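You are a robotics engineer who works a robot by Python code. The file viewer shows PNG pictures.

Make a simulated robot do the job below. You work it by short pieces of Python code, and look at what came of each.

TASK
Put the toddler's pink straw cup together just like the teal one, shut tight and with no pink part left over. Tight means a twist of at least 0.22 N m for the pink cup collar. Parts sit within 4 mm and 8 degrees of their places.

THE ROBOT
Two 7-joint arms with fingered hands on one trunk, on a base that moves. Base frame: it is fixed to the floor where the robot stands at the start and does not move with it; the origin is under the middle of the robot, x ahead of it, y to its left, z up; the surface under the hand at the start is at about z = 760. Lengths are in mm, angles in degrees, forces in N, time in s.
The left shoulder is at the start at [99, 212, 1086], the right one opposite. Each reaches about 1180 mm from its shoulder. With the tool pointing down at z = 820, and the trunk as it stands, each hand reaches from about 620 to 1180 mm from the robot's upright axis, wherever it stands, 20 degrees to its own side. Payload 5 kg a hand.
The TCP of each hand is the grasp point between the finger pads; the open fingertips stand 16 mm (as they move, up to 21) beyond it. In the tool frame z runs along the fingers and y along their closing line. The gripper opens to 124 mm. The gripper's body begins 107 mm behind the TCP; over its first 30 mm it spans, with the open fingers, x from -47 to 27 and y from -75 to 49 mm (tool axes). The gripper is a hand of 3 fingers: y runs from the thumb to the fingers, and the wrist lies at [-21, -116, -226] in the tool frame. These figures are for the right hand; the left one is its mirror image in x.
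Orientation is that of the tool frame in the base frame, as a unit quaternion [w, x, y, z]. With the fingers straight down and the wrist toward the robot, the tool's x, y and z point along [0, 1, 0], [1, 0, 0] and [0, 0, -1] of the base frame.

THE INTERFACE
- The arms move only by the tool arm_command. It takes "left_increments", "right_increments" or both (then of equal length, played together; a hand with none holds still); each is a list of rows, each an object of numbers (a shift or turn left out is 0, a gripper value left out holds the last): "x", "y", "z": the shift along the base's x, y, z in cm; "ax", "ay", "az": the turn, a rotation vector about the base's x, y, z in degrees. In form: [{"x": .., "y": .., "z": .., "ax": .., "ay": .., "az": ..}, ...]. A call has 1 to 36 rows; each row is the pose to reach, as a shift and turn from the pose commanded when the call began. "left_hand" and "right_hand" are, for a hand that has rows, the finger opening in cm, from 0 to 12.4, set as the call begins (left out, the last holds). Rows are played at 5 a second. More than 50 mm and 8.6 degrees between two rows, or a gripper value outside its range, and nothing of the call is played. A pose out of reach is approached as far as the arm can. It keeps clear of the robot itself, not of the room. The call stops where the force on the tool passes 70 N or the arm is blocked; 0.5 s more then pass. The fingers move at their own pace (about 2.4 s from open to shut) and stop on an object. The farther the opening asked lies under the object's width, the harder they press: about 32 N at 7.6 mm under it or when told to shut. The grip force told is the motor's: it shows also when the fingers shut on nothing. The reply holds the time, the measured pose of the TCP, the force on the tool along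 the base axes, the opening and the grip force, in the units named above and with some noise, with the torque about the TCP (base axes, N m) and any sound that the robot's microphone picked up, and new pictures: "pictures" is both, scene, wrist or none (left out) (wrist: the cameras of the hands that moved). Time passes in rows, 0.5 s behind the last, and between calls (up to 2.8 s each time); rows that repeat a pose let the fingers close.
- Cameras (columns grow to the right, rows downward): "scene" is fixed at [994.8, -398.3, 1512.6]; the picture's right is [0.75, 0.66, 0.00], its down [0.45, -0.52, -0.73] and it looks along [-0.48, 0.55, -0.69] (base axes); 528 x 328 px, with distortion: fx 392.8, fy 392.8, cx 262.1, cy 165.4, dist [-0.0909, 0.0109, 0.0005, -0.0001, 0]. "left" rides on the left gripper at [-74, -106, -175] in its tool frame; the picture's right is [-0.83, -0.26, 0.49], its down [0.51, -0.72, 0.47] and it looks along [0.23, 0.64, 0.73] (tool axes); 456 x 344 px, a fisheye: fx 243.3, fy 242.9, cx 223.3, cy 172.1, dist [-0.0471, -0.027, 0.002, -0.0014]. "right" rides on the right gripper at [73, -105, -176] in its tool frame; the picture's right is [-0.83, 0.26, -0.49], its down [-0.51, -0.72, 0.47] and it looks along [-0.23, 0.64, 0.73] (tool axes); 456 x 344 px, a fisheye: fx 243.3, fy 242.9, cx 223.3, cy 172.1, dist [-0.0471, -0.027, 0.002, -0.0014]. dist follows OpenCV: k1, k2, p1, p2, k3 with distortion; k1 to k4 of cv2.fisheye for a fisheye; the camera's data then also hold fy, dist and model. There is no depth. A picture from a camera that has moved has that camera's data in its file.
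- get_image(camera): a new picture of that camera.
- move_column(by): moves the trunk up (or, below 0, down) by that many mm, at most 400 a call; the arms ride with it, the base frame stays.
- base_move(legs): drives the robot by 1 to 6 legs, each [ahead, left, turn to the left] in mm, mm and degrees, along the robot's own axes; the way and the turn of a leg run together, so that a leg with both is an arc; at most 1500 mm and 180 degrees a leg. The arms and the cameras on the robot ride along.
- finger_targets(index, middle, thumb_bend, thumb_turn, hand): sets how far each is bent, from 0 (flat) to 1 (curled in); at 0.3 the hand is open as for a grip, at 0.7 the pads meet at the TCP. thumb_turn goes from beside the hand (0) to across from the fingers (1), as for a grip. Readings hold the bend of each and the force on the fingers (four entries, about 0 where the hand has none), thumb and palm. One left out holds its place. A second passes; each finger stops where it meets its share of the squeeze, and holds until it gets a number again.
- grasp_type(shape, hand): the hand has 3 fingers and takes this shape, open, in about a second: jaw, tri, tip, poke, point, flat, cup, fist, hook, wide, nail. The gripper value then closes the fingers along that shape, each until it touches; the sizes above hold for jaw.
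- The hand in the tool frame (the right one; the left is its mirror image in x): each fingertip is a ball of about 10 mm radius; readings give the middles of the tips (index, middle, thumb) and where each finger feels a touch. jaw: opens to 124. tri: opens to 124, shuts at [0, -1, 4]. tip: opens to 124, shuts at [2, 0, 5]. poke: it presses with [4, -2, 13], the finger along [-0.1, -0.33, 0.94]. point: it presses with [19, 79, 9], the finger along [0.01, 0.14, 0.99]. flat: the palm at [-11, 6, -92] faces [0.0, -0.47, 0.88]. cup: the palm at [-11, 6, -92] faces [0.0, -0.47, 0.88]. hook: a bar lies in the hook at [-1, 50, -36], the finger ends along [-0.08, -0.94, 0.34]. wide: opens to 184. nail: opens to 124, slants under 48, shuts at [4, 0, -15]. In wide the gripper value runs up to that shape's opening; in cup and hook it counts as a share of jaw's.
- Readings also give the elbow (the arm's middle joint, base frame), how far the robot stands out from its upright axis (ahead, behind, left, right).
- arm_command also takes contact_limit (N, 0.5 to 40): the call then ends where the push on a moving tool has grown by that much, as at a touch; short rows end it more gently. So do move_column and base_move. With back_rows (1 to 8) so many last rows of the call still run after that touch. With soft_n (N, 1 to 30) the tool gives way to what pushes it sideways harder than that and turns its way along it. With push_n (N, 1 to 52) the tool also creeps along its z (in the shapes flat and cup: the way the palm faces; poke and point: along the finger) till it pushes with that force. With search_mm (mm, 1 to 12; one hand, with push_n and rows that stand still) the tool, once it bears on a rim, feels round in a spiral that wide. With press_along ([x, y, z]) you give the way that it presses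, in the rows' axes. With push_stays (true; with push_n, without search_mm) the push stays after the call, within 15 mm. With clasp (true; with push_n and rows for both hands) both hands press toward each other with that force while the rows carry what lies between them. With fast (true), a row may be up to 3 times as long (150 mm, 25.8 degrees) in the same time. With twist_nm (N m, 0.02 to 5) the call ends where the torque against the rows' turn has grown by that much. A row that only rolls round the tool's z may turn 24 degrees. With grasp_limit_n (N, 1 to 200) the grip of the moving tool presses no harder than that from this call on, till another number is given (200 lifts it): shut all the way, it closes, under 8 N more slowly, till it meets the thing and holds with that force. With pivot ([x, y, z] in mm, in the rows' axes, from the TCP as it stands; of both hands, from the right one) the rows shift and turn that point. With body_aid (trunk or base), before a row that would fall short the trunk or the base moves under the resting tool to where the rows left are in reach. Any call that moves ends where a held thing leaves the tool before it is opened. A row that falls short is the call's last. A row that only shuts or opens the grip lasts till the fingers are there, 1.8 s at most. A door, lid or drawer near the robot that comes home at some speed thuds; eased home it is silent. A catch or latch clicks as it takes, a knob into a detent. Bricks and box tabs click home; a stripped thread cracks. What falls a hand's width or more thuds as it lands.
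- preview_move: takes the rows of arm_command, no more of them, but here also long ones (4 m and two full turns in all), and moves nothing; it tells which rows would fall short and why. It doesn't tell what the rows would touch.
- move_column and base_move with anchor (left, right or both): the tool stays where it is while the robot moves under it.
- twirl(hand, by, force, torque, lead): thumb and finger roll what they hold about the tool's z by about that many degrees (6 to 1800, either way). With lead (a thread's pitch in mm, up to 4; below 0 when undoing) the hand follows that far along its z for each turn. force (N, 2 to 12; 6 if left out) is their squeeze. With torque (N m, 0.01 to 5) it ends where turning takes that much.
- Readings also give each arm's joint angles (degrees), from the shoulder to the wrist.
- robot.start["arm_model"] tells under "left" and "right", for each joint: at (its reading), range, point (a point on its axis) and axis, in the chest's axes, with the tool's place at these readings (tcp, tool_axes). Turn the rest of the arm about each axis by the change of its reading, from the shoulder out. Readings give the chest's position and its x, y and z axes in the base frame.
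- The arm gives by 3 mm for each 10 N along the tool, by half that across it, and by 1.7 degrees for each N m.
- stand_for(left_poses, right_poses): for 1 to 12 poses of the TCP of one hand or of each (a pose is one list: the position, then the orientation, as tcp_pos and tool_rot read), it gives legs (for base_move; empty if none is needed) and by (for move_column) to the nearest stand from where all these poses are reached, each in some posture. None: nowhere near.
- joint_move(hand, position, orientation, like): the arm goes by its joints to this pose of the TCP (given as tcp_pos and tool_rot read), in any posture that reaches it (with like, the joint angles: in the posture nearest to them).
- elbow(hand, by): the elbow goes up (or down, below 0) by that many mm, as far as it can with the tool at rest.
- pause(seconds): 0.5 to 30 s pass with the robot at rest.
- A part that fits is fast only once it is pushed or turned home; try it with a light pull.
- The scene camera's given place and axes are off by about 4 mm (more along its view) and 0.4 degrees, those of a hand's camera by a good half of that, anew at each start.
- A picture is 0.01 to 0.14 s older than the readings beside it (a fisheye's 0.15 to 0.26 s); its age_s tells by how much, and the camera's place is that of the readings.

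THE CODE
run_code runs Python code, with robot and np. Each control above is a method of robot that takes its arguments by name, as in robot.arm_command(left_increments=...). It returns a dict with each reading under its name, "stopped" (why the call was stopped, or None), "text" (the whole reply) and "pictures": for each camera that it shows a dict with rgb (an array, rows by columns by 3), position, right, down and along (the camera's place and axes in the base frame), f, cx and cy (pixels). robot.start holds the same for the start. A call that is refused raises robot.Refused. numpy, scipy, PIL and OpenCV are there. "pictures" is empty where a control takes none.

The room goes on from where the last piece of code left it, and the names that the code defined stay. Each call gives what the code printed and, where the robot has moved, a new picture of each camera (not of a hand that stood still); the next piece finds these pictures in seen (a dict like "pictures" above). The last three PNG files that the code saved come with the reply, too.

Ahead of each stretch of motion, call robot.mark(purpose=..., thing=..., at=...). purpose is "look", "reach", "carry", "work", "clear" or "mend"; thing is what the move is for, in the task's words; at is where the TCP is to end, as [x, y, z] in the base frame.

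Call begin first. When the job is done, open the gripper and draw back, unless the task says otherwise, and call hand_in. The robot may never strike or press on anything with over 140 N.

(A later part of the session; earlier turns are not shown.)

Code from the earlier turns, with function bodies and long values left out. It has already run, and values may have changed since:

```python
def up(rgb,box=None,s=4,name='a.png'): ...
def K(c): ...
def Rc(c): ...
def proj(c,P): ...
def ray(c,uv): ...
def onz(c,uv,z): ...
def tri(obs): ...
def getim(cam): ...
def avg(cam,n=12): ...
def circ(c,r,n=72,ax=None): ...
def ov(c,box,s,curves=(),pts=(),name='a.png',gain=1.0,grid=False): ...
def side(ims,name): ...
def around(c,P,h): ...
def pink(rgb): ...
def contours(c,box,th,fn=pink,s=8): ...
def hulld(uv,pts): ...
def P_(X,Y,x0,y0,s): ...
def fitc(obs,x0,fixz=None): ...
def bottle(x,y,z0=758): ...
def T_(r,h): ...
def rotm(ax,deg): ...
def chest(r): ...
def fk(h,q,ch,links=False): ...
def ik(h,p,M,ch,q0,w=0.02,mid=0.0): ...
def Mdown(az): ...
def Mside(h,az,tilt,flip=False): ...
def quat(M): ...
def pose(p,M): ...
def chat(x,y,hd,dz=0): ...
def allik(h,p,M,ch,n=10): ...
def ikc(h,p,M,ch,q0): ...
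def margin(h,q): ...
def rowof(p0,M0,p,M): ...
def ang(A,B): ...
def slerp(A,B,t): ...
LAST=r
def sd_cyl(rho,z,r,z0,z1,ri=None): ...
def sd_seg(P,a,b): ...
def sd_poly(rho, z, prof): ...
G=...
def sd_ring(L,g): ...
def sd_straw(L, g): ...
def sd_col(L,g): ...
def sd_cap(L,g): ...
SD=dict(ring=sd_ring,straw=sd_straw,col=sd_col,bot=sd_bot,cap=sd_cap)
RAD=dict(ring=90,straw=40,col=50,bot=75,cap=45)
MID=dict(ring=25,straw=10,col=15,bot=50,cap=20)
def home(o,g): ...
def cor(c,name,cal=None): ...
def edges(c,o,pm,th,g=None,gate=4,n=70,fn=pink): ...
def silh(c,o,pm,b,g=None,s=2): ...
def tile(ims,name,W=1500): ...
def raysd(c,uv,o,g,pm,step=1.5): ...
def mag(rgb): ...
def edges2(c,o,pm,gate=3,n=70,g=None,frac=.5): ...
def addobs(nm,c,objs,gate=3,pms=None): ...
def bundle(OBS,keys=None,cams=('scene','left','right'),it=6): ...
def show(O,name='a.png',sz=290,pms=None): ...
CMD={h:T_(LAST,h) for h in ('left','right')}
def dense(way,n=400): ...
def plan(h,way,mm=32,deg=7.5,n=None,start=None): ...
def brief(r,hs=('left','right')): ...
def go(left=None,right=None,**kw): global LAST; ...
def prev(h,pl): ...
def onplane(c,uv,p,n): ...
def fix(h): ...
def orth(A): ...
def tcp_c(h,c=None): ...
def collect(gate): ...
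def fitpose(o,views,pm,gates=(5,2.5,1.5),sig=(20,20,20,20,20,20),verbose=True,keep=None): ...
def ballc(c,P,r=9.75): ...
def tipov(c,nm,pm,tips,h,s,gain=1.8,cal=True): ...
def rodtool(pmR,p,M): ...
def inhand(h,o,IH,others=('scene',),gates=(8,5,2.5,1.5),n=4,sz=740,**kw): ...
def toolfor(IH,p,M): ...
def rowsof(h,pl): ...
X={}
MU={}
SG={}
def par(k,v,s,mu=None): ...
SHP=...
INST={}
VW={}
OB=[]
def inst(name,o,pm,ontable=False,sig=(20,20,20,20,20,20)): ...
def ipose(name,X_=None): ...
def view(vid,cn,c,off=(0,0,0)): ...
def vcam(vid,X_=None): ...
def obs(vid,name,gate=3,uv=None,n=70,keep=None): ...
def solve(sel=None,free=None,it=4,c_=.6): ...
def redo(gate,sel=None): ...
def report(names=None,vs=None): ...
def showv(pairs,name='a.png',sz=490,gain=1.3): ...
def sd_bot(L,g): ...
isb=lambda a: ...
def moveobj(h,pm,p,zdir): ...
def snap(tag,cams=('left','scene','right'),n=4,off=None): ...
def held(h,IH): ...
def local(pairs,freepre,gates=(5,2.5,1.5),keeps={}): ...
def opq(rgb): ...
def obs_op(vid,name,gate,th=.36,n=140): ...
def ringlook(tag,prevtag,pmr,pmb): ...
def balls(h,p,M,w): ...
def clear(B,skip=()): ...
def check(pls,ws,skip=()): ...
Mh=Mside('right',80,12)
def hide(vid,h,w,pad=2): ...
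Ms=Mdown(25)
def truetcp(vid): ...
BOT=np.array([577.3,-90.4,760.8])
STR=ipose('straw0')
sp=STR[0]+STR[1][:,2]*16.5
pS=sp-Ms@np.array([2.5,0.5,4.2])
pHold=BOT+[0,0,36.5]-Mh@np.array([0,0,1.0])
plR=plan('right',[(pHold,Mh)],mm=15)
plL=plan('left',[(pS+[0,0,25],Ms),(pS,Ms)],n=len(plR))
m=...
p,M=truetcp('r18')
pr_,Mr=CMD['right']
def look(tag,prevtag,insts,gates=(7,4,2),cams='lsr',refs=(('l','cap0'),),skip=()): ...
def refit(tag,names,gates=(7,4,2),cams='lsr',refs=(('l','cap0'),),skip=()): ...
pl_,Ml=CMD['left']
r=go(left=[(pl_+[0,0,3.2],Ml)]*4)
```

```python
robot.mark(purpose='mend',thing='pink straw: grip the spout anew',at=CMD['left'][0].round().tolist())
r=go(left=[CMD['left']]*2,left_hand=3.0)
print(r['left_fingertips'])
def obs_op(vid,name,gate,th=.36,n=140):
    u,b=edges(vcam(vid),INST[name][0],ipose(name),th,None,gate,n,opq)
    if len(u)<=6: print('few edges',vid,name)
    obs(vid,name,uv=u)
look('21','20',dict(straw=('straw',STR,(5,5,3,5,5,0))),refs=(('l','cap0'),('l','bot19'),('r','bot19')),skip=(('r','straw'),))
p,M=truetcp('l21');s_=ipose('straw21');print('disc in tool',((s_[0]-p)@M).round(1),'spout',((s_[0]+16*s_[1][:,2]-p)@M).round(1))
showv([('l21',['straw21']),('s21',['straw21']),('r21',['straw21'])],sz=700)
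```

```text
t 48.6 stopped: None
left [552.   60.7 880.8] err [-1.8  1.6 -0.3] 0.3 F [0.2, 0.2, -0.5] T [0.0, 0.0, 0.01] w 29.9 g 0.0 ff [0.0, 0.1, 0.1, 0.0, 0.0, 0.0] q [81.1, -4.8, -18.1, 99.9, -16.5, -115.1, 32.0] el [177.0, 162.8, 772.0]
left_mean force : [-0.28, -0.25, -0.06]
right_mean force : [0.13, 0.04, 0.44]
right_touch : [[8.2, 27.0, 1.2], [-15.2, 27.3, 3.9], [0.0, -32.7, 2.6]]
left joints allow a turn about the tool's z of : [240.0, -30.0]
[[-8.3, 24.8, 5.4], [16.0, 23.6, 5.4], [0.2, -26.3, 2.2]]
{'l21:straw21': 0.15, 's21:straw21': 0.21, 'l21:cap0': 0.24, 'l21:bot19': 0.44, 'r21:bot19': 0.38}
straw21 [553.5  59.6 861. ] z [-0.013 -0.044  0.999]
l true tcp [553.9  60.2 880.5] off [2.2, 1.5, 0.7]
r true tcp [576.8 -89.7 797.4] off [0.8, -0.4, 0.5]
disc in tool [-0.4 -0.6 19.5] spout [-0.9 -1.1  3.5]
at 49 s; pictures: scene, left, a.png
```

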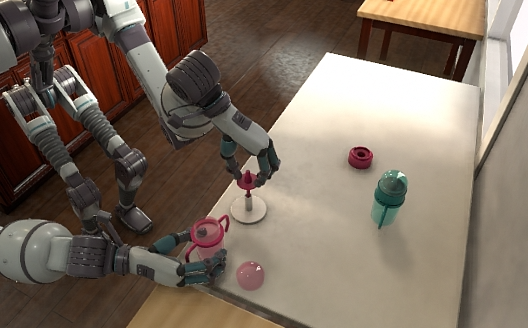

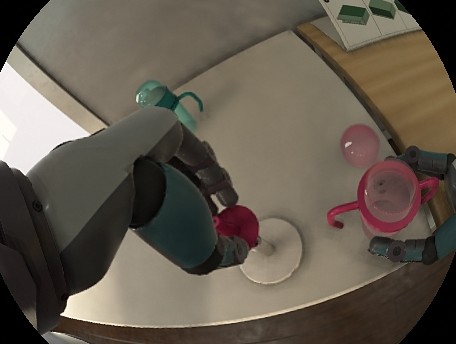

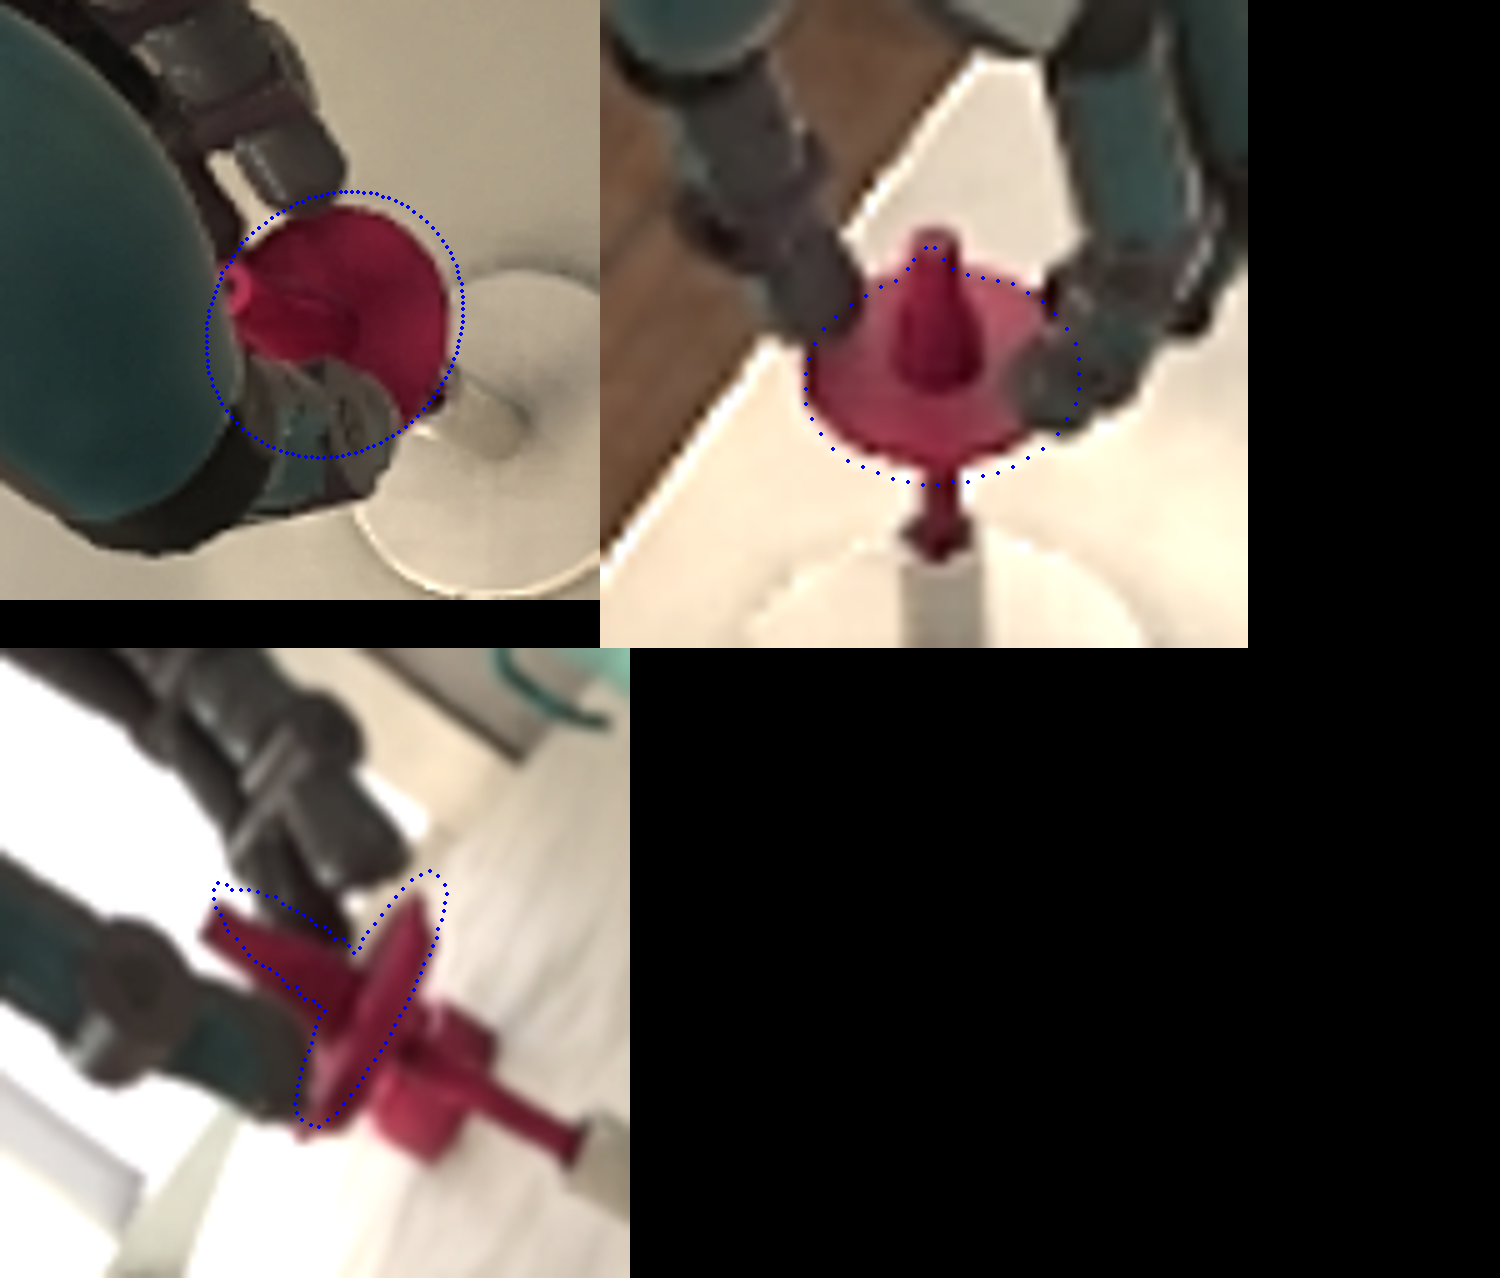

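```python
from scipy.ndimage import map_coordinates, gaussian_filter
def clean(c,uv,lum=.62,out=2.5):
    if len(uv)==0: return np.zeros(0,bool)
    m=gaussian_filter(opq(c['rgb']),.8);gy,gx=np.gradient(m);S_=lambda a,u:map_coordinates(a,[u[:,1],u[:,0]],order=1,mode='nearest')
    g=np.c_[S_(gx,uv),S_(gy,uv)];g/=np.linalg.norm(g,axis=1,keepdims=True)+1e-9
    L=c['rgb'].astype(float).mean(2);lo=S_(L,uv-out*g)
    return lo>lum*np.percentile(lo,90)
def magedges(c,o,pm,gate,n):
    uv,b=edges(c,o,pm,.33,None,gate,3*n,opq)
    if len(uv)==0: return uv
    uv=uv[clean(c,uv)]
    if len(uv)==0: return uv
    # refine each point to the half level of the green channel between inside and outside
    m=gaussian_filter(opq(c['rgb']),.8);gy,gx=np.gradient(m);S_=lambda a,u:map_coordinates(a,[u[:,1],u[:,0]],order=1,mode='nearest')
    g=np.c_[S_(gx,uv),S_(gy,uv)];g/=np.linalg.norm(g,axis=1,keepdims=True)+1e-9;ts=np.linspace(-2,2,17);Gc=c['rgb'][...,1].astype(float)
    pr=np.array([S_(Gc,uv+t*g) for t in ts]).T;mid=(pr[:,:3].mean(1)+pr[:,-3:].mean(1))/2
    t=ts[np.abs(pr-mid[:,None]).argmin(1)];ok=(pr[:,0]-pr[:,-1]>25)&(np.abs(t)<1.6);uv=(uv+t[:,None]*g)[ok]
    return uv[np.linspace(0,len(uv)-1,min(n,len(uv))).astype(int)] if len(uv) else uv
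def refit(tag,names,gates=(7,4,2),cams='lsr',refs=(('l','cap0'),),skip=()):
    for gt in gates:
        for v in cams:
            for n in names:
                if (v,n) in skip: continue
                o=INST[n+tag][0]
                if o in('ring','straw','col'): obs(v+tag,n+tag,uv=magedges(vcam(v+tag),o,ipose(n+tag),gt,100))
                else: obs(v+tag,n+tag,min(gt,4))
                k=f'd:{v}{tag}:{n}{tag}'
                if k in X: SG[k]=.08;X[k]=0.
        for v,n in refs:
            if v in cams: obs(v+tag,n,gt)
        m=solve(lambda a:a[0][1:]==tag,lambda k:k.startswith(tuple(n+tag+'.' for n in names)+('l'+tag+'~','r'+tag+'~','d:')),c_=gt/3,it=3)
    print(m)
    for n in names: p,M=ipose(n+tag);print(n+tag,p.round(1),'z',M[:,2].round(3))
    for v in cams:
        if v!='s': print(v,'true tcp',truetcp(v+tag)[0].round(1),'off',[round(float(X[f'{v}{tag}~{i}']),1) for i in range(3)])
# better spout shape and the tube
def sd_straw(L,g):
    rho=np.hypot(L[...,0],L[...,1]);z=L[...,2]
    return np.minimum(np.minimum(sd_cyl(rho,z,g['disc_r'],-1.5,1.5),sd_cyl(rho,z,3.2,-g.get('tube',48),0)),np.minimum(sd_poly(rho,z,[(8.5,0),(7.5,15),(4.3,27)]),sd_cyl(rho,z,4.2,0,g['sp_h'])))
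SD['straw']=sd_straw;RAD['straw']=62;MID['straw']=-5;X['sp_h']=G['sp_h']=34.
inst('straw21','straw',(STR[0]+[-4,0,0],STR[1]),sig=(5,5,3,5,5,0))
refit('21',['straw'],gates=(5,3,2,1.5),refs=(('l','cap0'),('l','bot19'),('r','bot19')))
p,M=truetcp('l21');s_=ipose('straw21');print('disc in tool',((s_[0]-p)@M).round(1),'spout',((s_[0]+16*s_[1][:,2]-p)@M).round(1))
showv([('l21',['straw21']),('s21',['straw21']),('r21',['straw21'])],sz=700)
```

```text
{'l21:straw21': 0.16, 's21:straw21': 0.21, 'r21:straw21': 0.19, 'l21:cap0': 0.22, 'l21:bot19': 0.29, 'r21:bot19': 0.27}
straw21 [550.1  62.8 858.7] z [-0.016  0.016  1.   ]
l true tcp [552.7  59.8 881.4] off [0.9, 1.1, 1.6]
r true tcp [576.7 -89.5 797.5] off [0.7, -0.2, 0.6]
disc in tool [ 3.8 -1.1 22.7] spout [ 4.1 -1.2  6.7]
at 49 s; pictures: a.png
```

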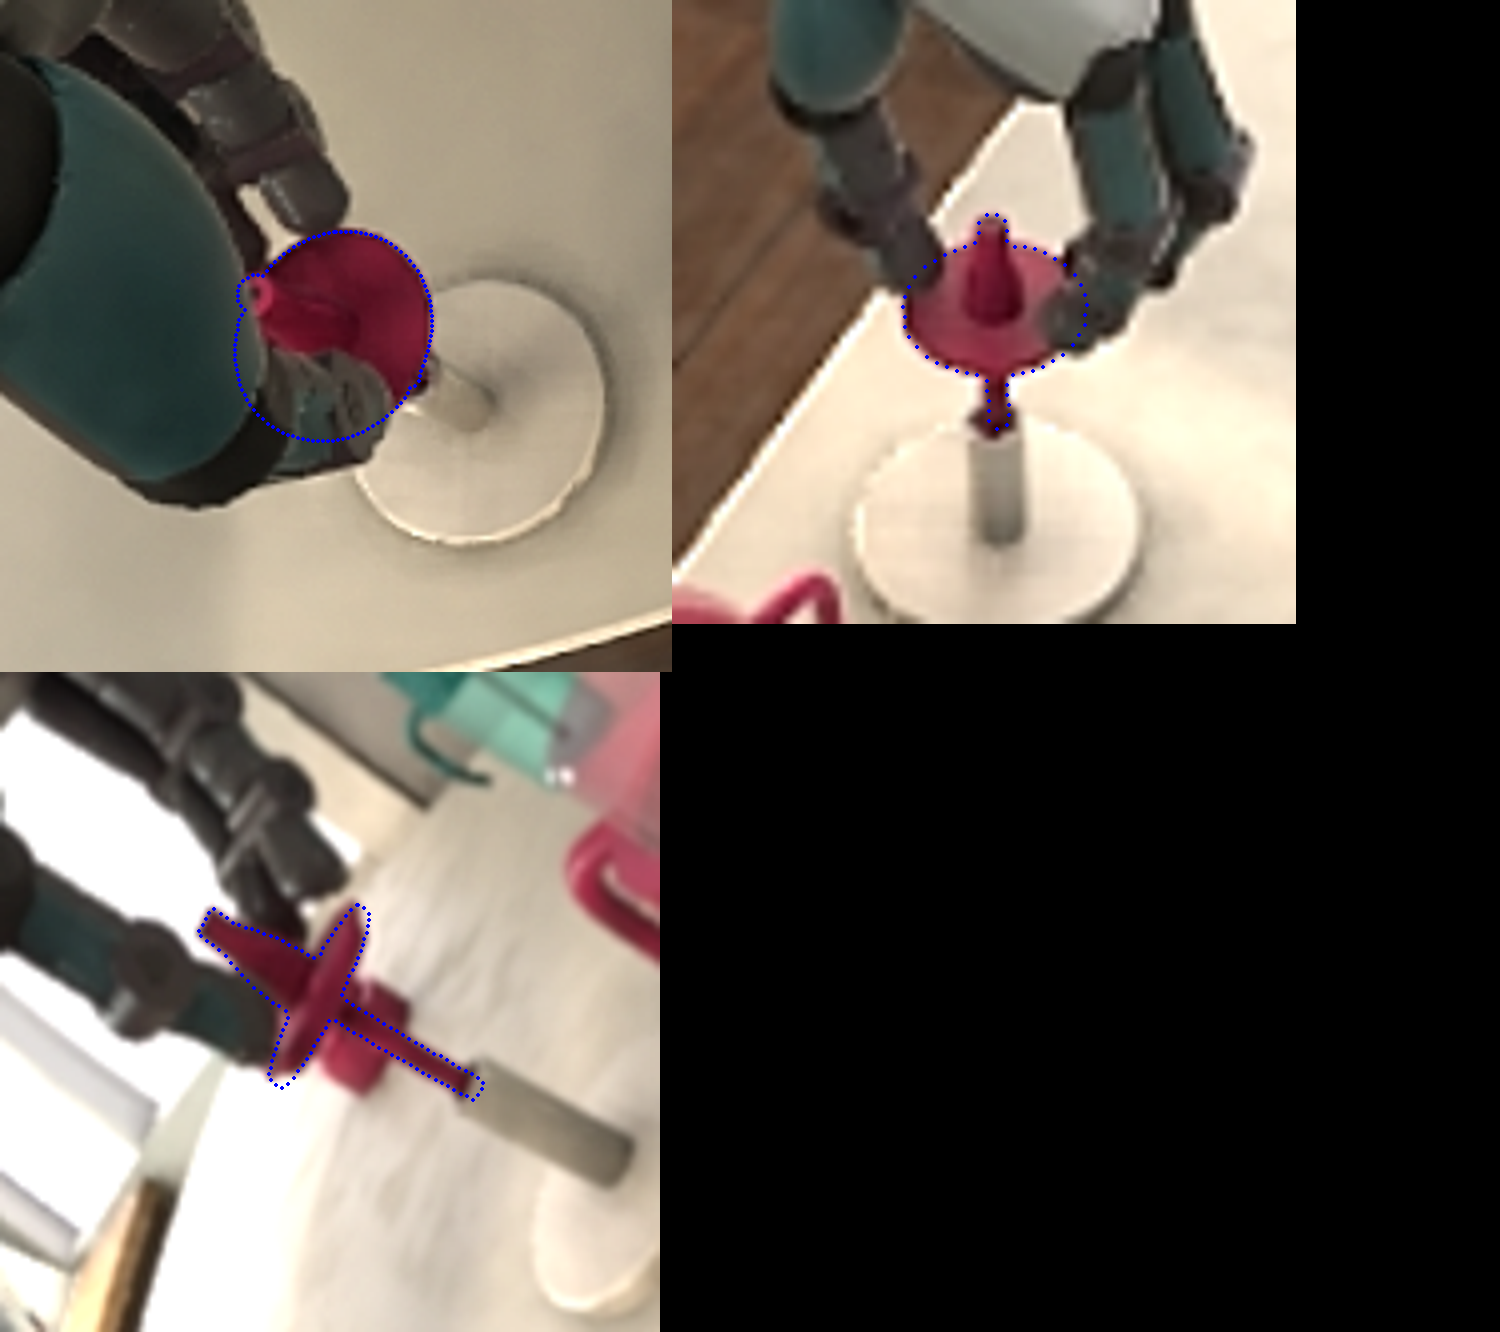

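```python
r=go(left=[CMD['left']]*6,left_hand=0.0,grasp_limit_n=7.5)
print(r['left_fingertips'])
look('22','21',dict(straw=('straw',ipose('straw21'),(5,5,3,5,5,0))),gates=(5,3,2),refs=(('l','cap0'),('l','bot19'),('r','bot19')))
p,M=truetcp('l22');s_=ipose('straw22');print('disc in tool',((s_[0]-p)@M).round(1),'spout',((s_[0]+16*s_[1][:,2]-p)@M).round(1))
showv([('l22',['straw22']),('s22',['straw22']),('r22',['straw22'])],sz=700)
```

```text
t 51.0 stopped: None
left [552.   60.6 881.1] err [-1.8  1.5  0. ] 0.3 F [-0.2, -0.1, 0.6] T [-0.01, 0.01, -0.01] w 1.5 g 6.6 ff [4.8, 2.9, 0.0, 0.1, 6.2, 0.1] q [81.1, -4.8, -18.1, 99.9, -16.5, -115.1, 32.0] el [177.0, 162.8, 772.0]
left_mean force : [0.0, -0.19, 0.46]
left_touch : [[-1.4, 5.6, 7.7], [10.2, 5.3, 6.9], [1.9, -8.3, 5.2]]
right_mean force : [0.1, 0.12, -0.06]
right_touch : [[8.2, 26.9, 2.7], [-14.7, 27.4, 4.6], [0.4, -33.5, 3.2]]
left joints allow a turn about the tool's z of : [240.0, -30.0]
[[-7.9, 7.9, 4.9], [16.9, 10.5, 5.2], [0.5, -15.5, 3.6]]
{'l22:straw22': 0.15, 's22:straw22': 0.29, 'r22:straw22': 0.24, 'l22:cap0': 0.21, 'l22:bot19': 0.49, 'r22:bot19': 0.47}
straw22 [551.4  63.5 858.1] z [0.017 0.054 0.998]
l true tcp [552.6  59.8 881.7] off [0.9, 1.2, 1.7]
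r true tcp [576.3 -90.2 797.8] off [0.4, -0.8, 1.0]
disc in tool [ 3.9  0.4 23.6] spout [4.5 1.  7.6]
at 51 s; pictures: scene, left, a.png
```

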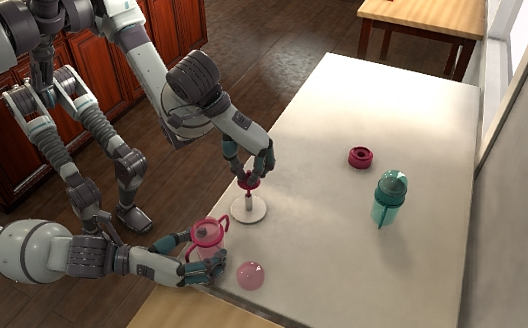

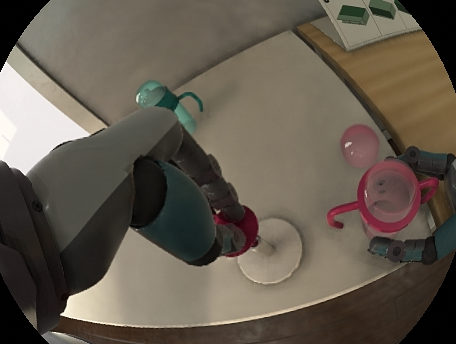

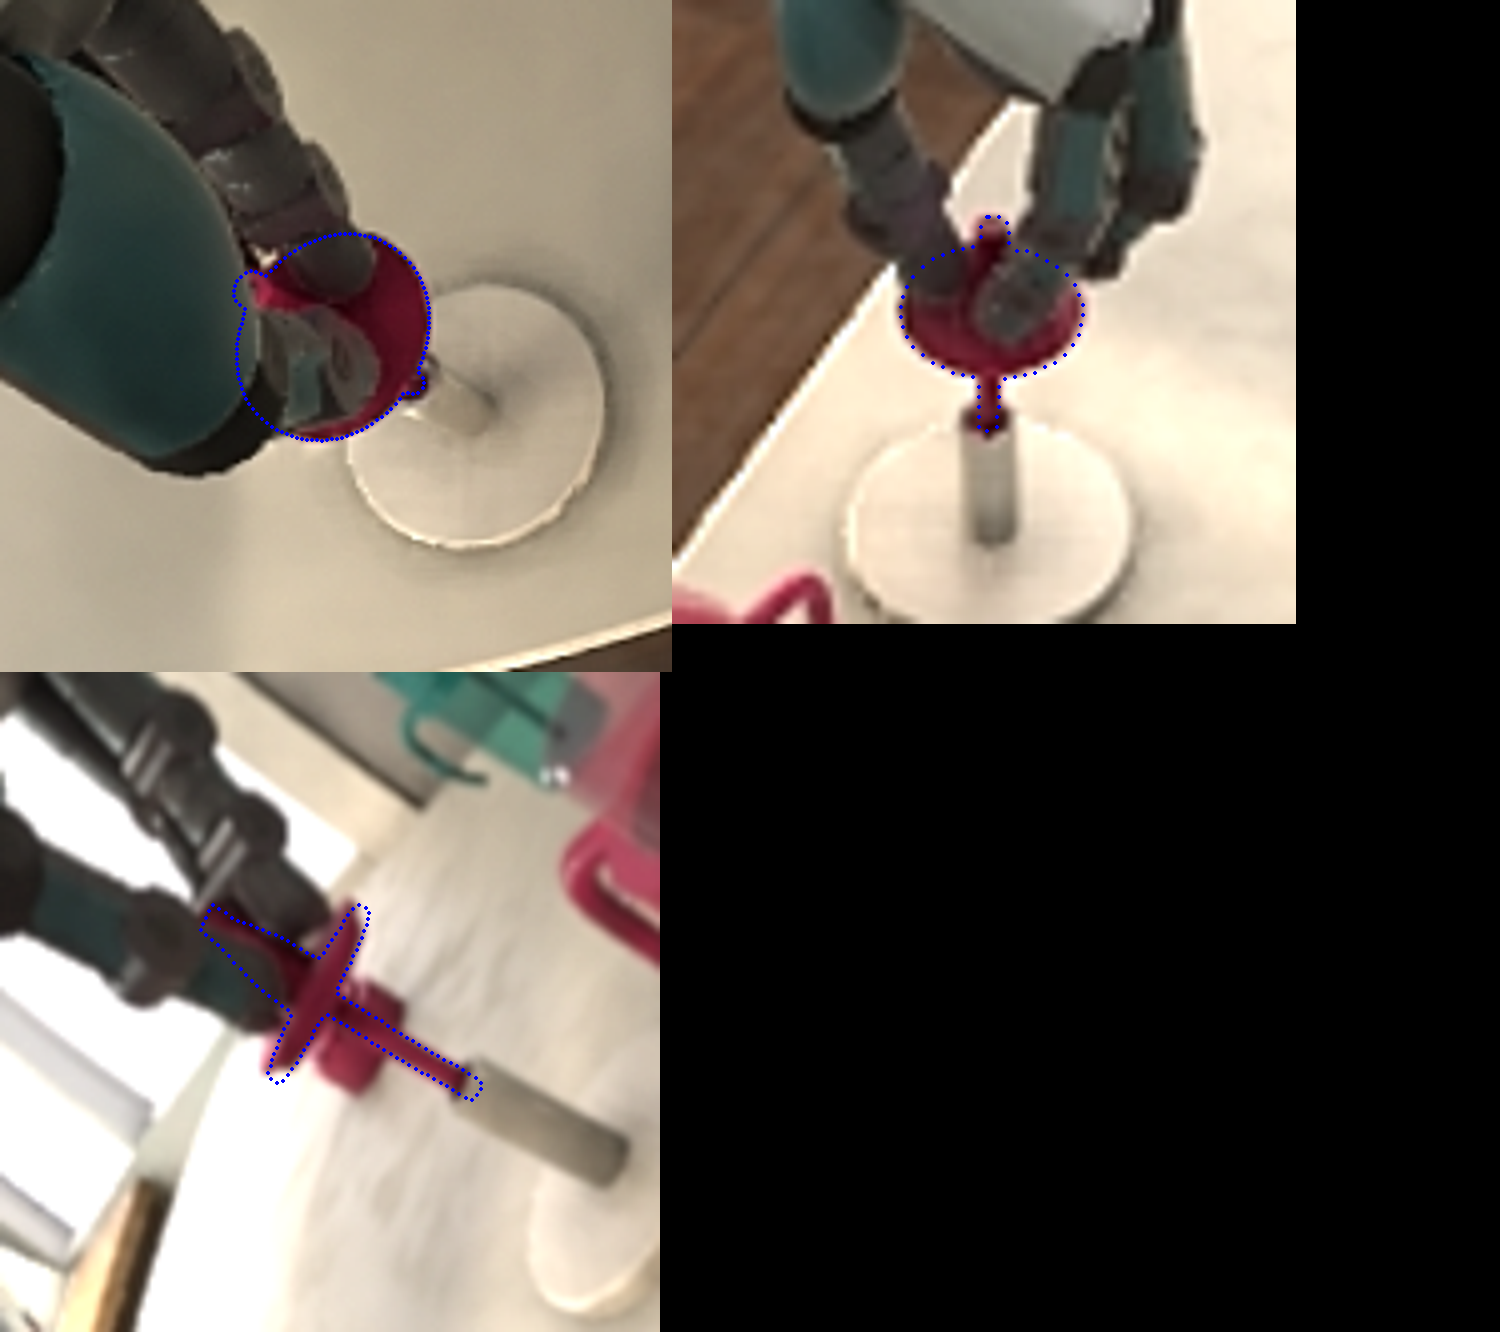

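```python
CMD['left']=(truetcp('l22')[0],CMD['left'][1]);p,M=CMD['left'];s_=ipose('straw22')
IHs=((s_[0]-p)@M,M.T@s_[1])
robot.mark(purpose='carry',thing='pink straw',at=[577,-93,888])
r=go(left=plan('left',[(p+[0,0,80],M)],mm=14))
X['tube']=G['tube']=91.;SG['tube']=4;MU['tube']=91.;SHP['straw'].append('tube');RAD['straw']=75;MID['straw']=-28
look('23','22',dict(straw=('straw',held('left',IHs),(5,5,3,5,5,0))),gates=(7,4,2),refs=(('l','cap0'),('l','bot19'),('r','bot19')))
print(solve(lambda a:a[0][1:]=='23',lambda k:k.startswith(('straw23','tube')),it=3),X['tube'])
p,M=truetcp('l23');s_=ipose('straw23');print('disc in tool',((s_[0]-p)@M).round(1),s_[1][:,2])
showv([('l23',['straw23']),('s23',['straw23']),('r23',['straw23'])],sz=700)
```

```text
t 53.0 stopped: None
left [552.7  59.4 961.5] err [ 0.1 -0.4 -0.2] 0.3 F [0.2, -0.4, -0.2] T [-0.01, 0.01, 0.01] w 1.3 g 7.7 ff [4.6, 3.8, 0.0, 0.0, 7.1, 0.1] q [86.3, -18.0, -5.8, 98.4, -33.3, -115.4, 16.2] el [188.2, 63.1, 823.9]
left_touch : [[-3.4, 4.6, 6.5], [9.7, 6.3, 7.1], [1.9, -6.6, 6.2]]
right_touch : [[7.9, 26.9, 2.4], [-15.7, 27.2, 3.7], [0.0, -33.0, 3.4]]
left joints allow a turn about the tool's z of : [50.0, -10.0]
{'l23:straw23': 0.1, 's23:straw23': 0.13, 'r23:straw23': 0.16, 'l23:cap0': 0.21, 'l23:bot19': 0.7, 'r23:bot19': 0.43}
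straw23 [551.7  63.4 937.8] z [-0.002  0.012  1.   ]
l true tcp [552.3  58.8 961.2] off [-1.2, 1.4, 0.6]
r true tcp [576.  -90.9 797.8] off [-0.0, -1.6, 0.9]
{'l23:straw23': 0.1, 's23:straw23': 0.12, 'r23:straw23': 0.17, 'l23:cap0': 0.21, 'l23:bot19': 0.75, 'r23:bot19': 0.4} 91.5713380822666
disc in tool [ 4.5  1.4 23.3] [-0.00185347  0.01109054  0.99993678]
at 53 s; pictures: scene, left, a.png
```

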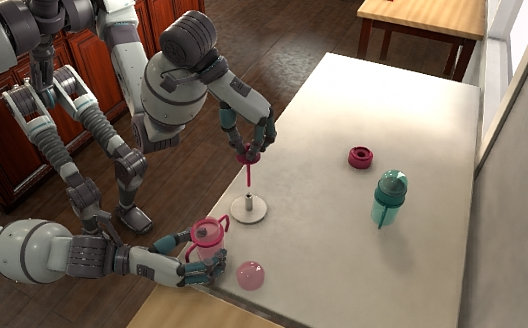

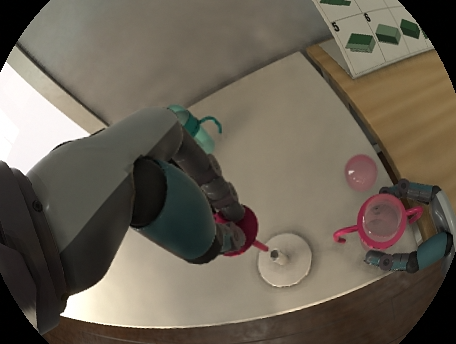

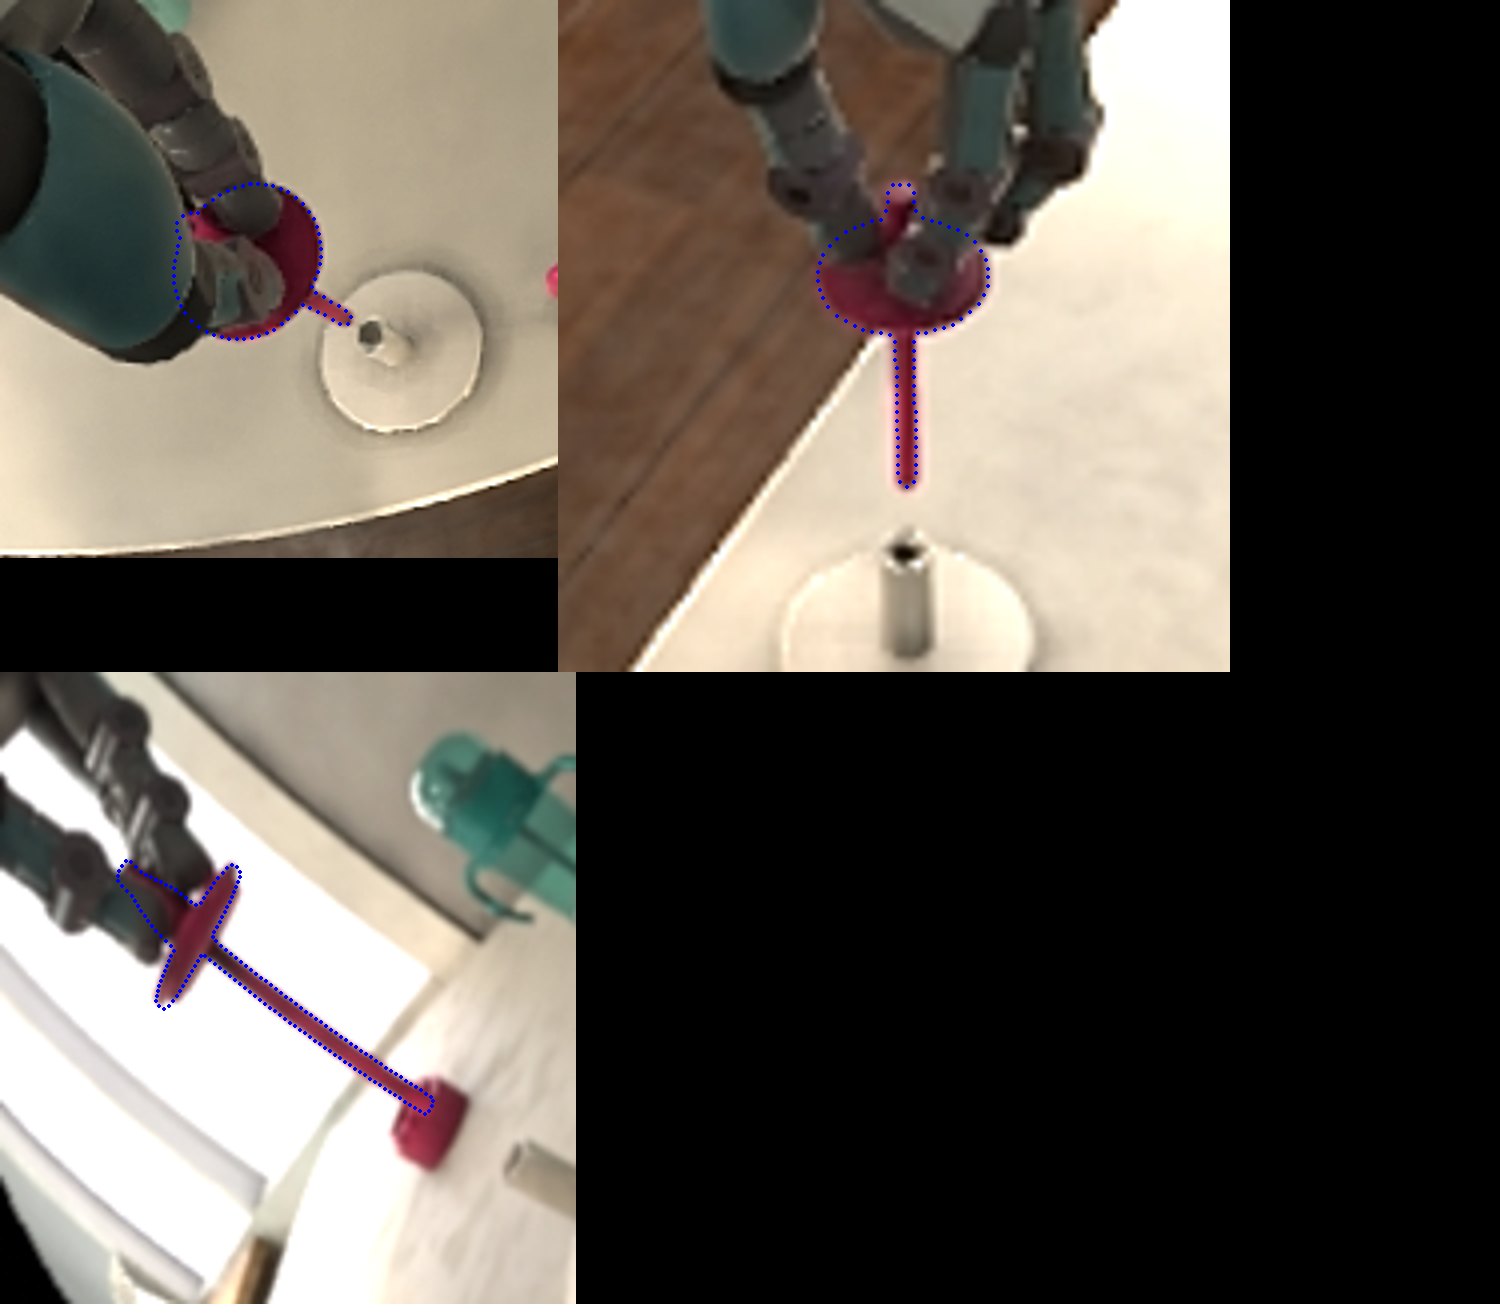

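```python
inst('bot23','bot',(ipose('bot19')[0],np.eye(3)),sig=(5,5,.5,2,2,0));inst('ring23','ring',ipose('ring19'),sig=(5,5,2,2,2,5))
OB[:]=[a for a in OB if not(a[0][1:]=='23' and a[1]=='bot19')]
refit('23',['straw','bot','ring'],gates=(3,2))
pb,Mb=ipose('bot23');RIM=pb+Mb[:,2]*G['bot_h'];print('rim',RIM)
CMD['left']=(truetcp('l23')[0],CMD['left'][1]);p,M=CMD['left'];s_=ipose('straw23');IHs=((s_[0]-p)@M,M.T@s_[1])
for yaw in(25,0):
    Mt=Mdown(yaw);pt=RIM+[0,0,14]-Mt@IHs[0]
    pl=plan('left',[((557,25,995),slerp(M,Mt,.2)),((pt[0]-2,pt[1]+25,1000),slerp(M,Mt,.9)),(pt+[0,0,70],Mt),(pt,Mt)],mm=26);print(len(pl),pt);prev('left',pl)
    q=np.array(LAST['left_joint angles']);ch=chest(LAST)
    for a,b in pl[::3]+pl[-1:]:
        q,e=ik('left',a,b,ch,q,w=.05);print(q.round(0),round(e,1),fk('left',q,ch,True)[2][3].round(0))
```

```text
{'l23:straw23': 0.11, 'l23:bot23': 0.63, 'l23:ring23': 0.22, 's23:straw23': 0.16, 's23:bot23': 0.42, 's23:ring23': 0.21, 'r23:straw23': 0.17, 'r23:bot23': 0.39, 'r23:ring23': 0.34, 'l23:cap0': 0.13}
straw23 [552.5  62.8 938.2] z [-0.001  0.013  1.   ]
bot23 [574.5 -90.  760.2] z [0.031 0.016 0.999]
ring23 [574.6 -91.7 843.1] z [ 0.006  0.009 -1.   ]
l true tcp [553.8  58.9 960.1] off [0.2, 1.5, -0.5]
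r true tcp [576.4 -91.7 797.7] off [0.4, -2.4, 0.8]
rim [577.69678015 -88.30800345 862.63442596]
12 [578.969125   -92.22277997 898.5775277 ]
every row is in reach
[  87.  -20.   -4.   98.  -36. -114.   15.] 0.0 [186.  45. 830.]
[  91.  -22.   -7.   92.  -36. -114.   20.] 6.9 [196.  26. 859.]
[  94.  -22.  -14.   84.  -31. -114.   30.] 5.8 [206.  22. 881.]
[  88.  -22.  -16.   84.  -31. -111.   33.] 0.0 [182.  21. 841.]
[  85.  -22.  -17.   84.  -31. -109.   34.] 0.0 [172.  24. 825.]
12 [577.19546014 -92.39371207 898.5775277 ]
every row is in reach
[  87.  -20.   -4.   98.  -35. -114.   14.] 0.0 [187.  47. 830.]
[  90.  -22.   -5.   94.  -31. -114.   11.] 0.0 [196.  27. 858.]
[  92.  -22.   -9.   88.  -20. -111.   11.] 0.0 [202.  25. 871.]
[  86.  -22.  -11.   89.  -19. -106.   11.] 0.0 [174.  24. 827.]
[  83.  -22.  -12.   89.  -19. -104.   11.] 0.0 [163.  27. 811.]
at 53 s; pictures: scene
```

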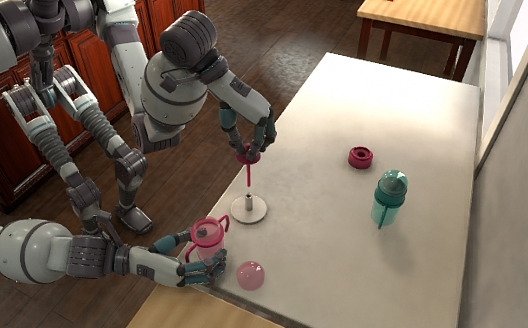

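```python
RIM=np.array([575,-90.5,863.2]);Mt=Mdown(0);pt=RIM+[0,0,13.5]-Mt@IHs[0]
pl=plan('left',[((557,25,993),slerp(M,Mt,.2)),((pt[0]-2,pt[1]+22,998),slerp(M,Mt,.9)),(pt+[0,0,72],Mt),(pt,Mt)],mm=22)
print([(p_+M_@IHs[0]-[0,0,92]).round().tolist() for p_,M_ in pl])
robot.mark(purpose='carry',thing='pink straw',at=(pt-[0,0,12]).round().tolist())
r=go(left=pl)
look('24','23',dict(straw=('straw',held('left',IHs),(5,5,3,5,5,0)),ring=('ring',ipose('ring23'),(3,3,1,1,1,3))),gates=(6,4,2),refs=(('l','cap0'),))
up(np.clip(VW['r24'][1]['rgb']*1.2,0,255).astype(np.uint8),(110,110,260,260),8,'b.png')
up(np.clip(VW['l24'][1]['rgb']*1.6,0,255).astype(np.uint8),(190,170,330,310),8,'c.png')
showv([('l24',['straw24','ring24']),('s24',['straw24','ring24']),('r24',['straw24','ring24'])],sz=700)
```

```text
[[553.0, 59.0, 852.0], [554.0, 50.0, 864.0], [555.0, 34.0, 878.0], [558.0, 13.0, 881.0], [562.0, -8.0, 882.0], [566.0, -29.0, 883.0], [570.0, -50.0, 884.0], [573.0, -71.0, 884.0], [575.0, -86.0, 870.0], [575.0, -90.0, 849.0], [575.0, -90.0, 828.0], [575.0, -90.0, 807.0], [575.0, -90.0, 792.0], [575.0, -90.0, 785.0]]
t 56.3 stopped: None
left [573.6 -92.9 901.9] err [-0.9  1.7  3.3] 0.4 F [0.4, 0.6, -0.2] T [-0.01, 0.0, 0.01] w 1.3 g 7.6 ff [4.7, 4.1, 0.0, 0.0, 6.7, 0.0] q [90.9, -3.4, -32.7, 89.8, 7.0, -106.4, 33.7] el [221.6, 165.0, 837.4]
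left_touch : [[-2.7, 4.6, 6.6], [9.2, 6.0, 6.1], [2.1, -6.3, 6.1]]
right_touch : [[7.6, 27.3, 3.4], [-15.2, 27.2, 4.0], [0.9, -33.1, 3.0]]
left joints allow a turn about the tool's z of : [150.0, -20.0]
{'l24:straw24': 0.23, 'l24:ring24': 0.2, 's24:straw24': 0.46, 's24:ring24': 0.16, 'r24:straw24': 0.4, 'r24:ring24': 0.18, 'l24:cap0': 0.28}
straw24 [577.  -88.1 875.9] z [0.031 0.015 0.999]
ring24 [575.  -90.8 842.9] z [-0.003  0.006 -1.   ]
l true tcp [574.9 -92.8 900.9] off [1.9, 1.6, 1.2]
r true tcp [576.3 -90.9 797.4] off [0.3, -1.6, 0.6]
at 56 s; pictures: scene, left, b.png, c.png, a.png
```

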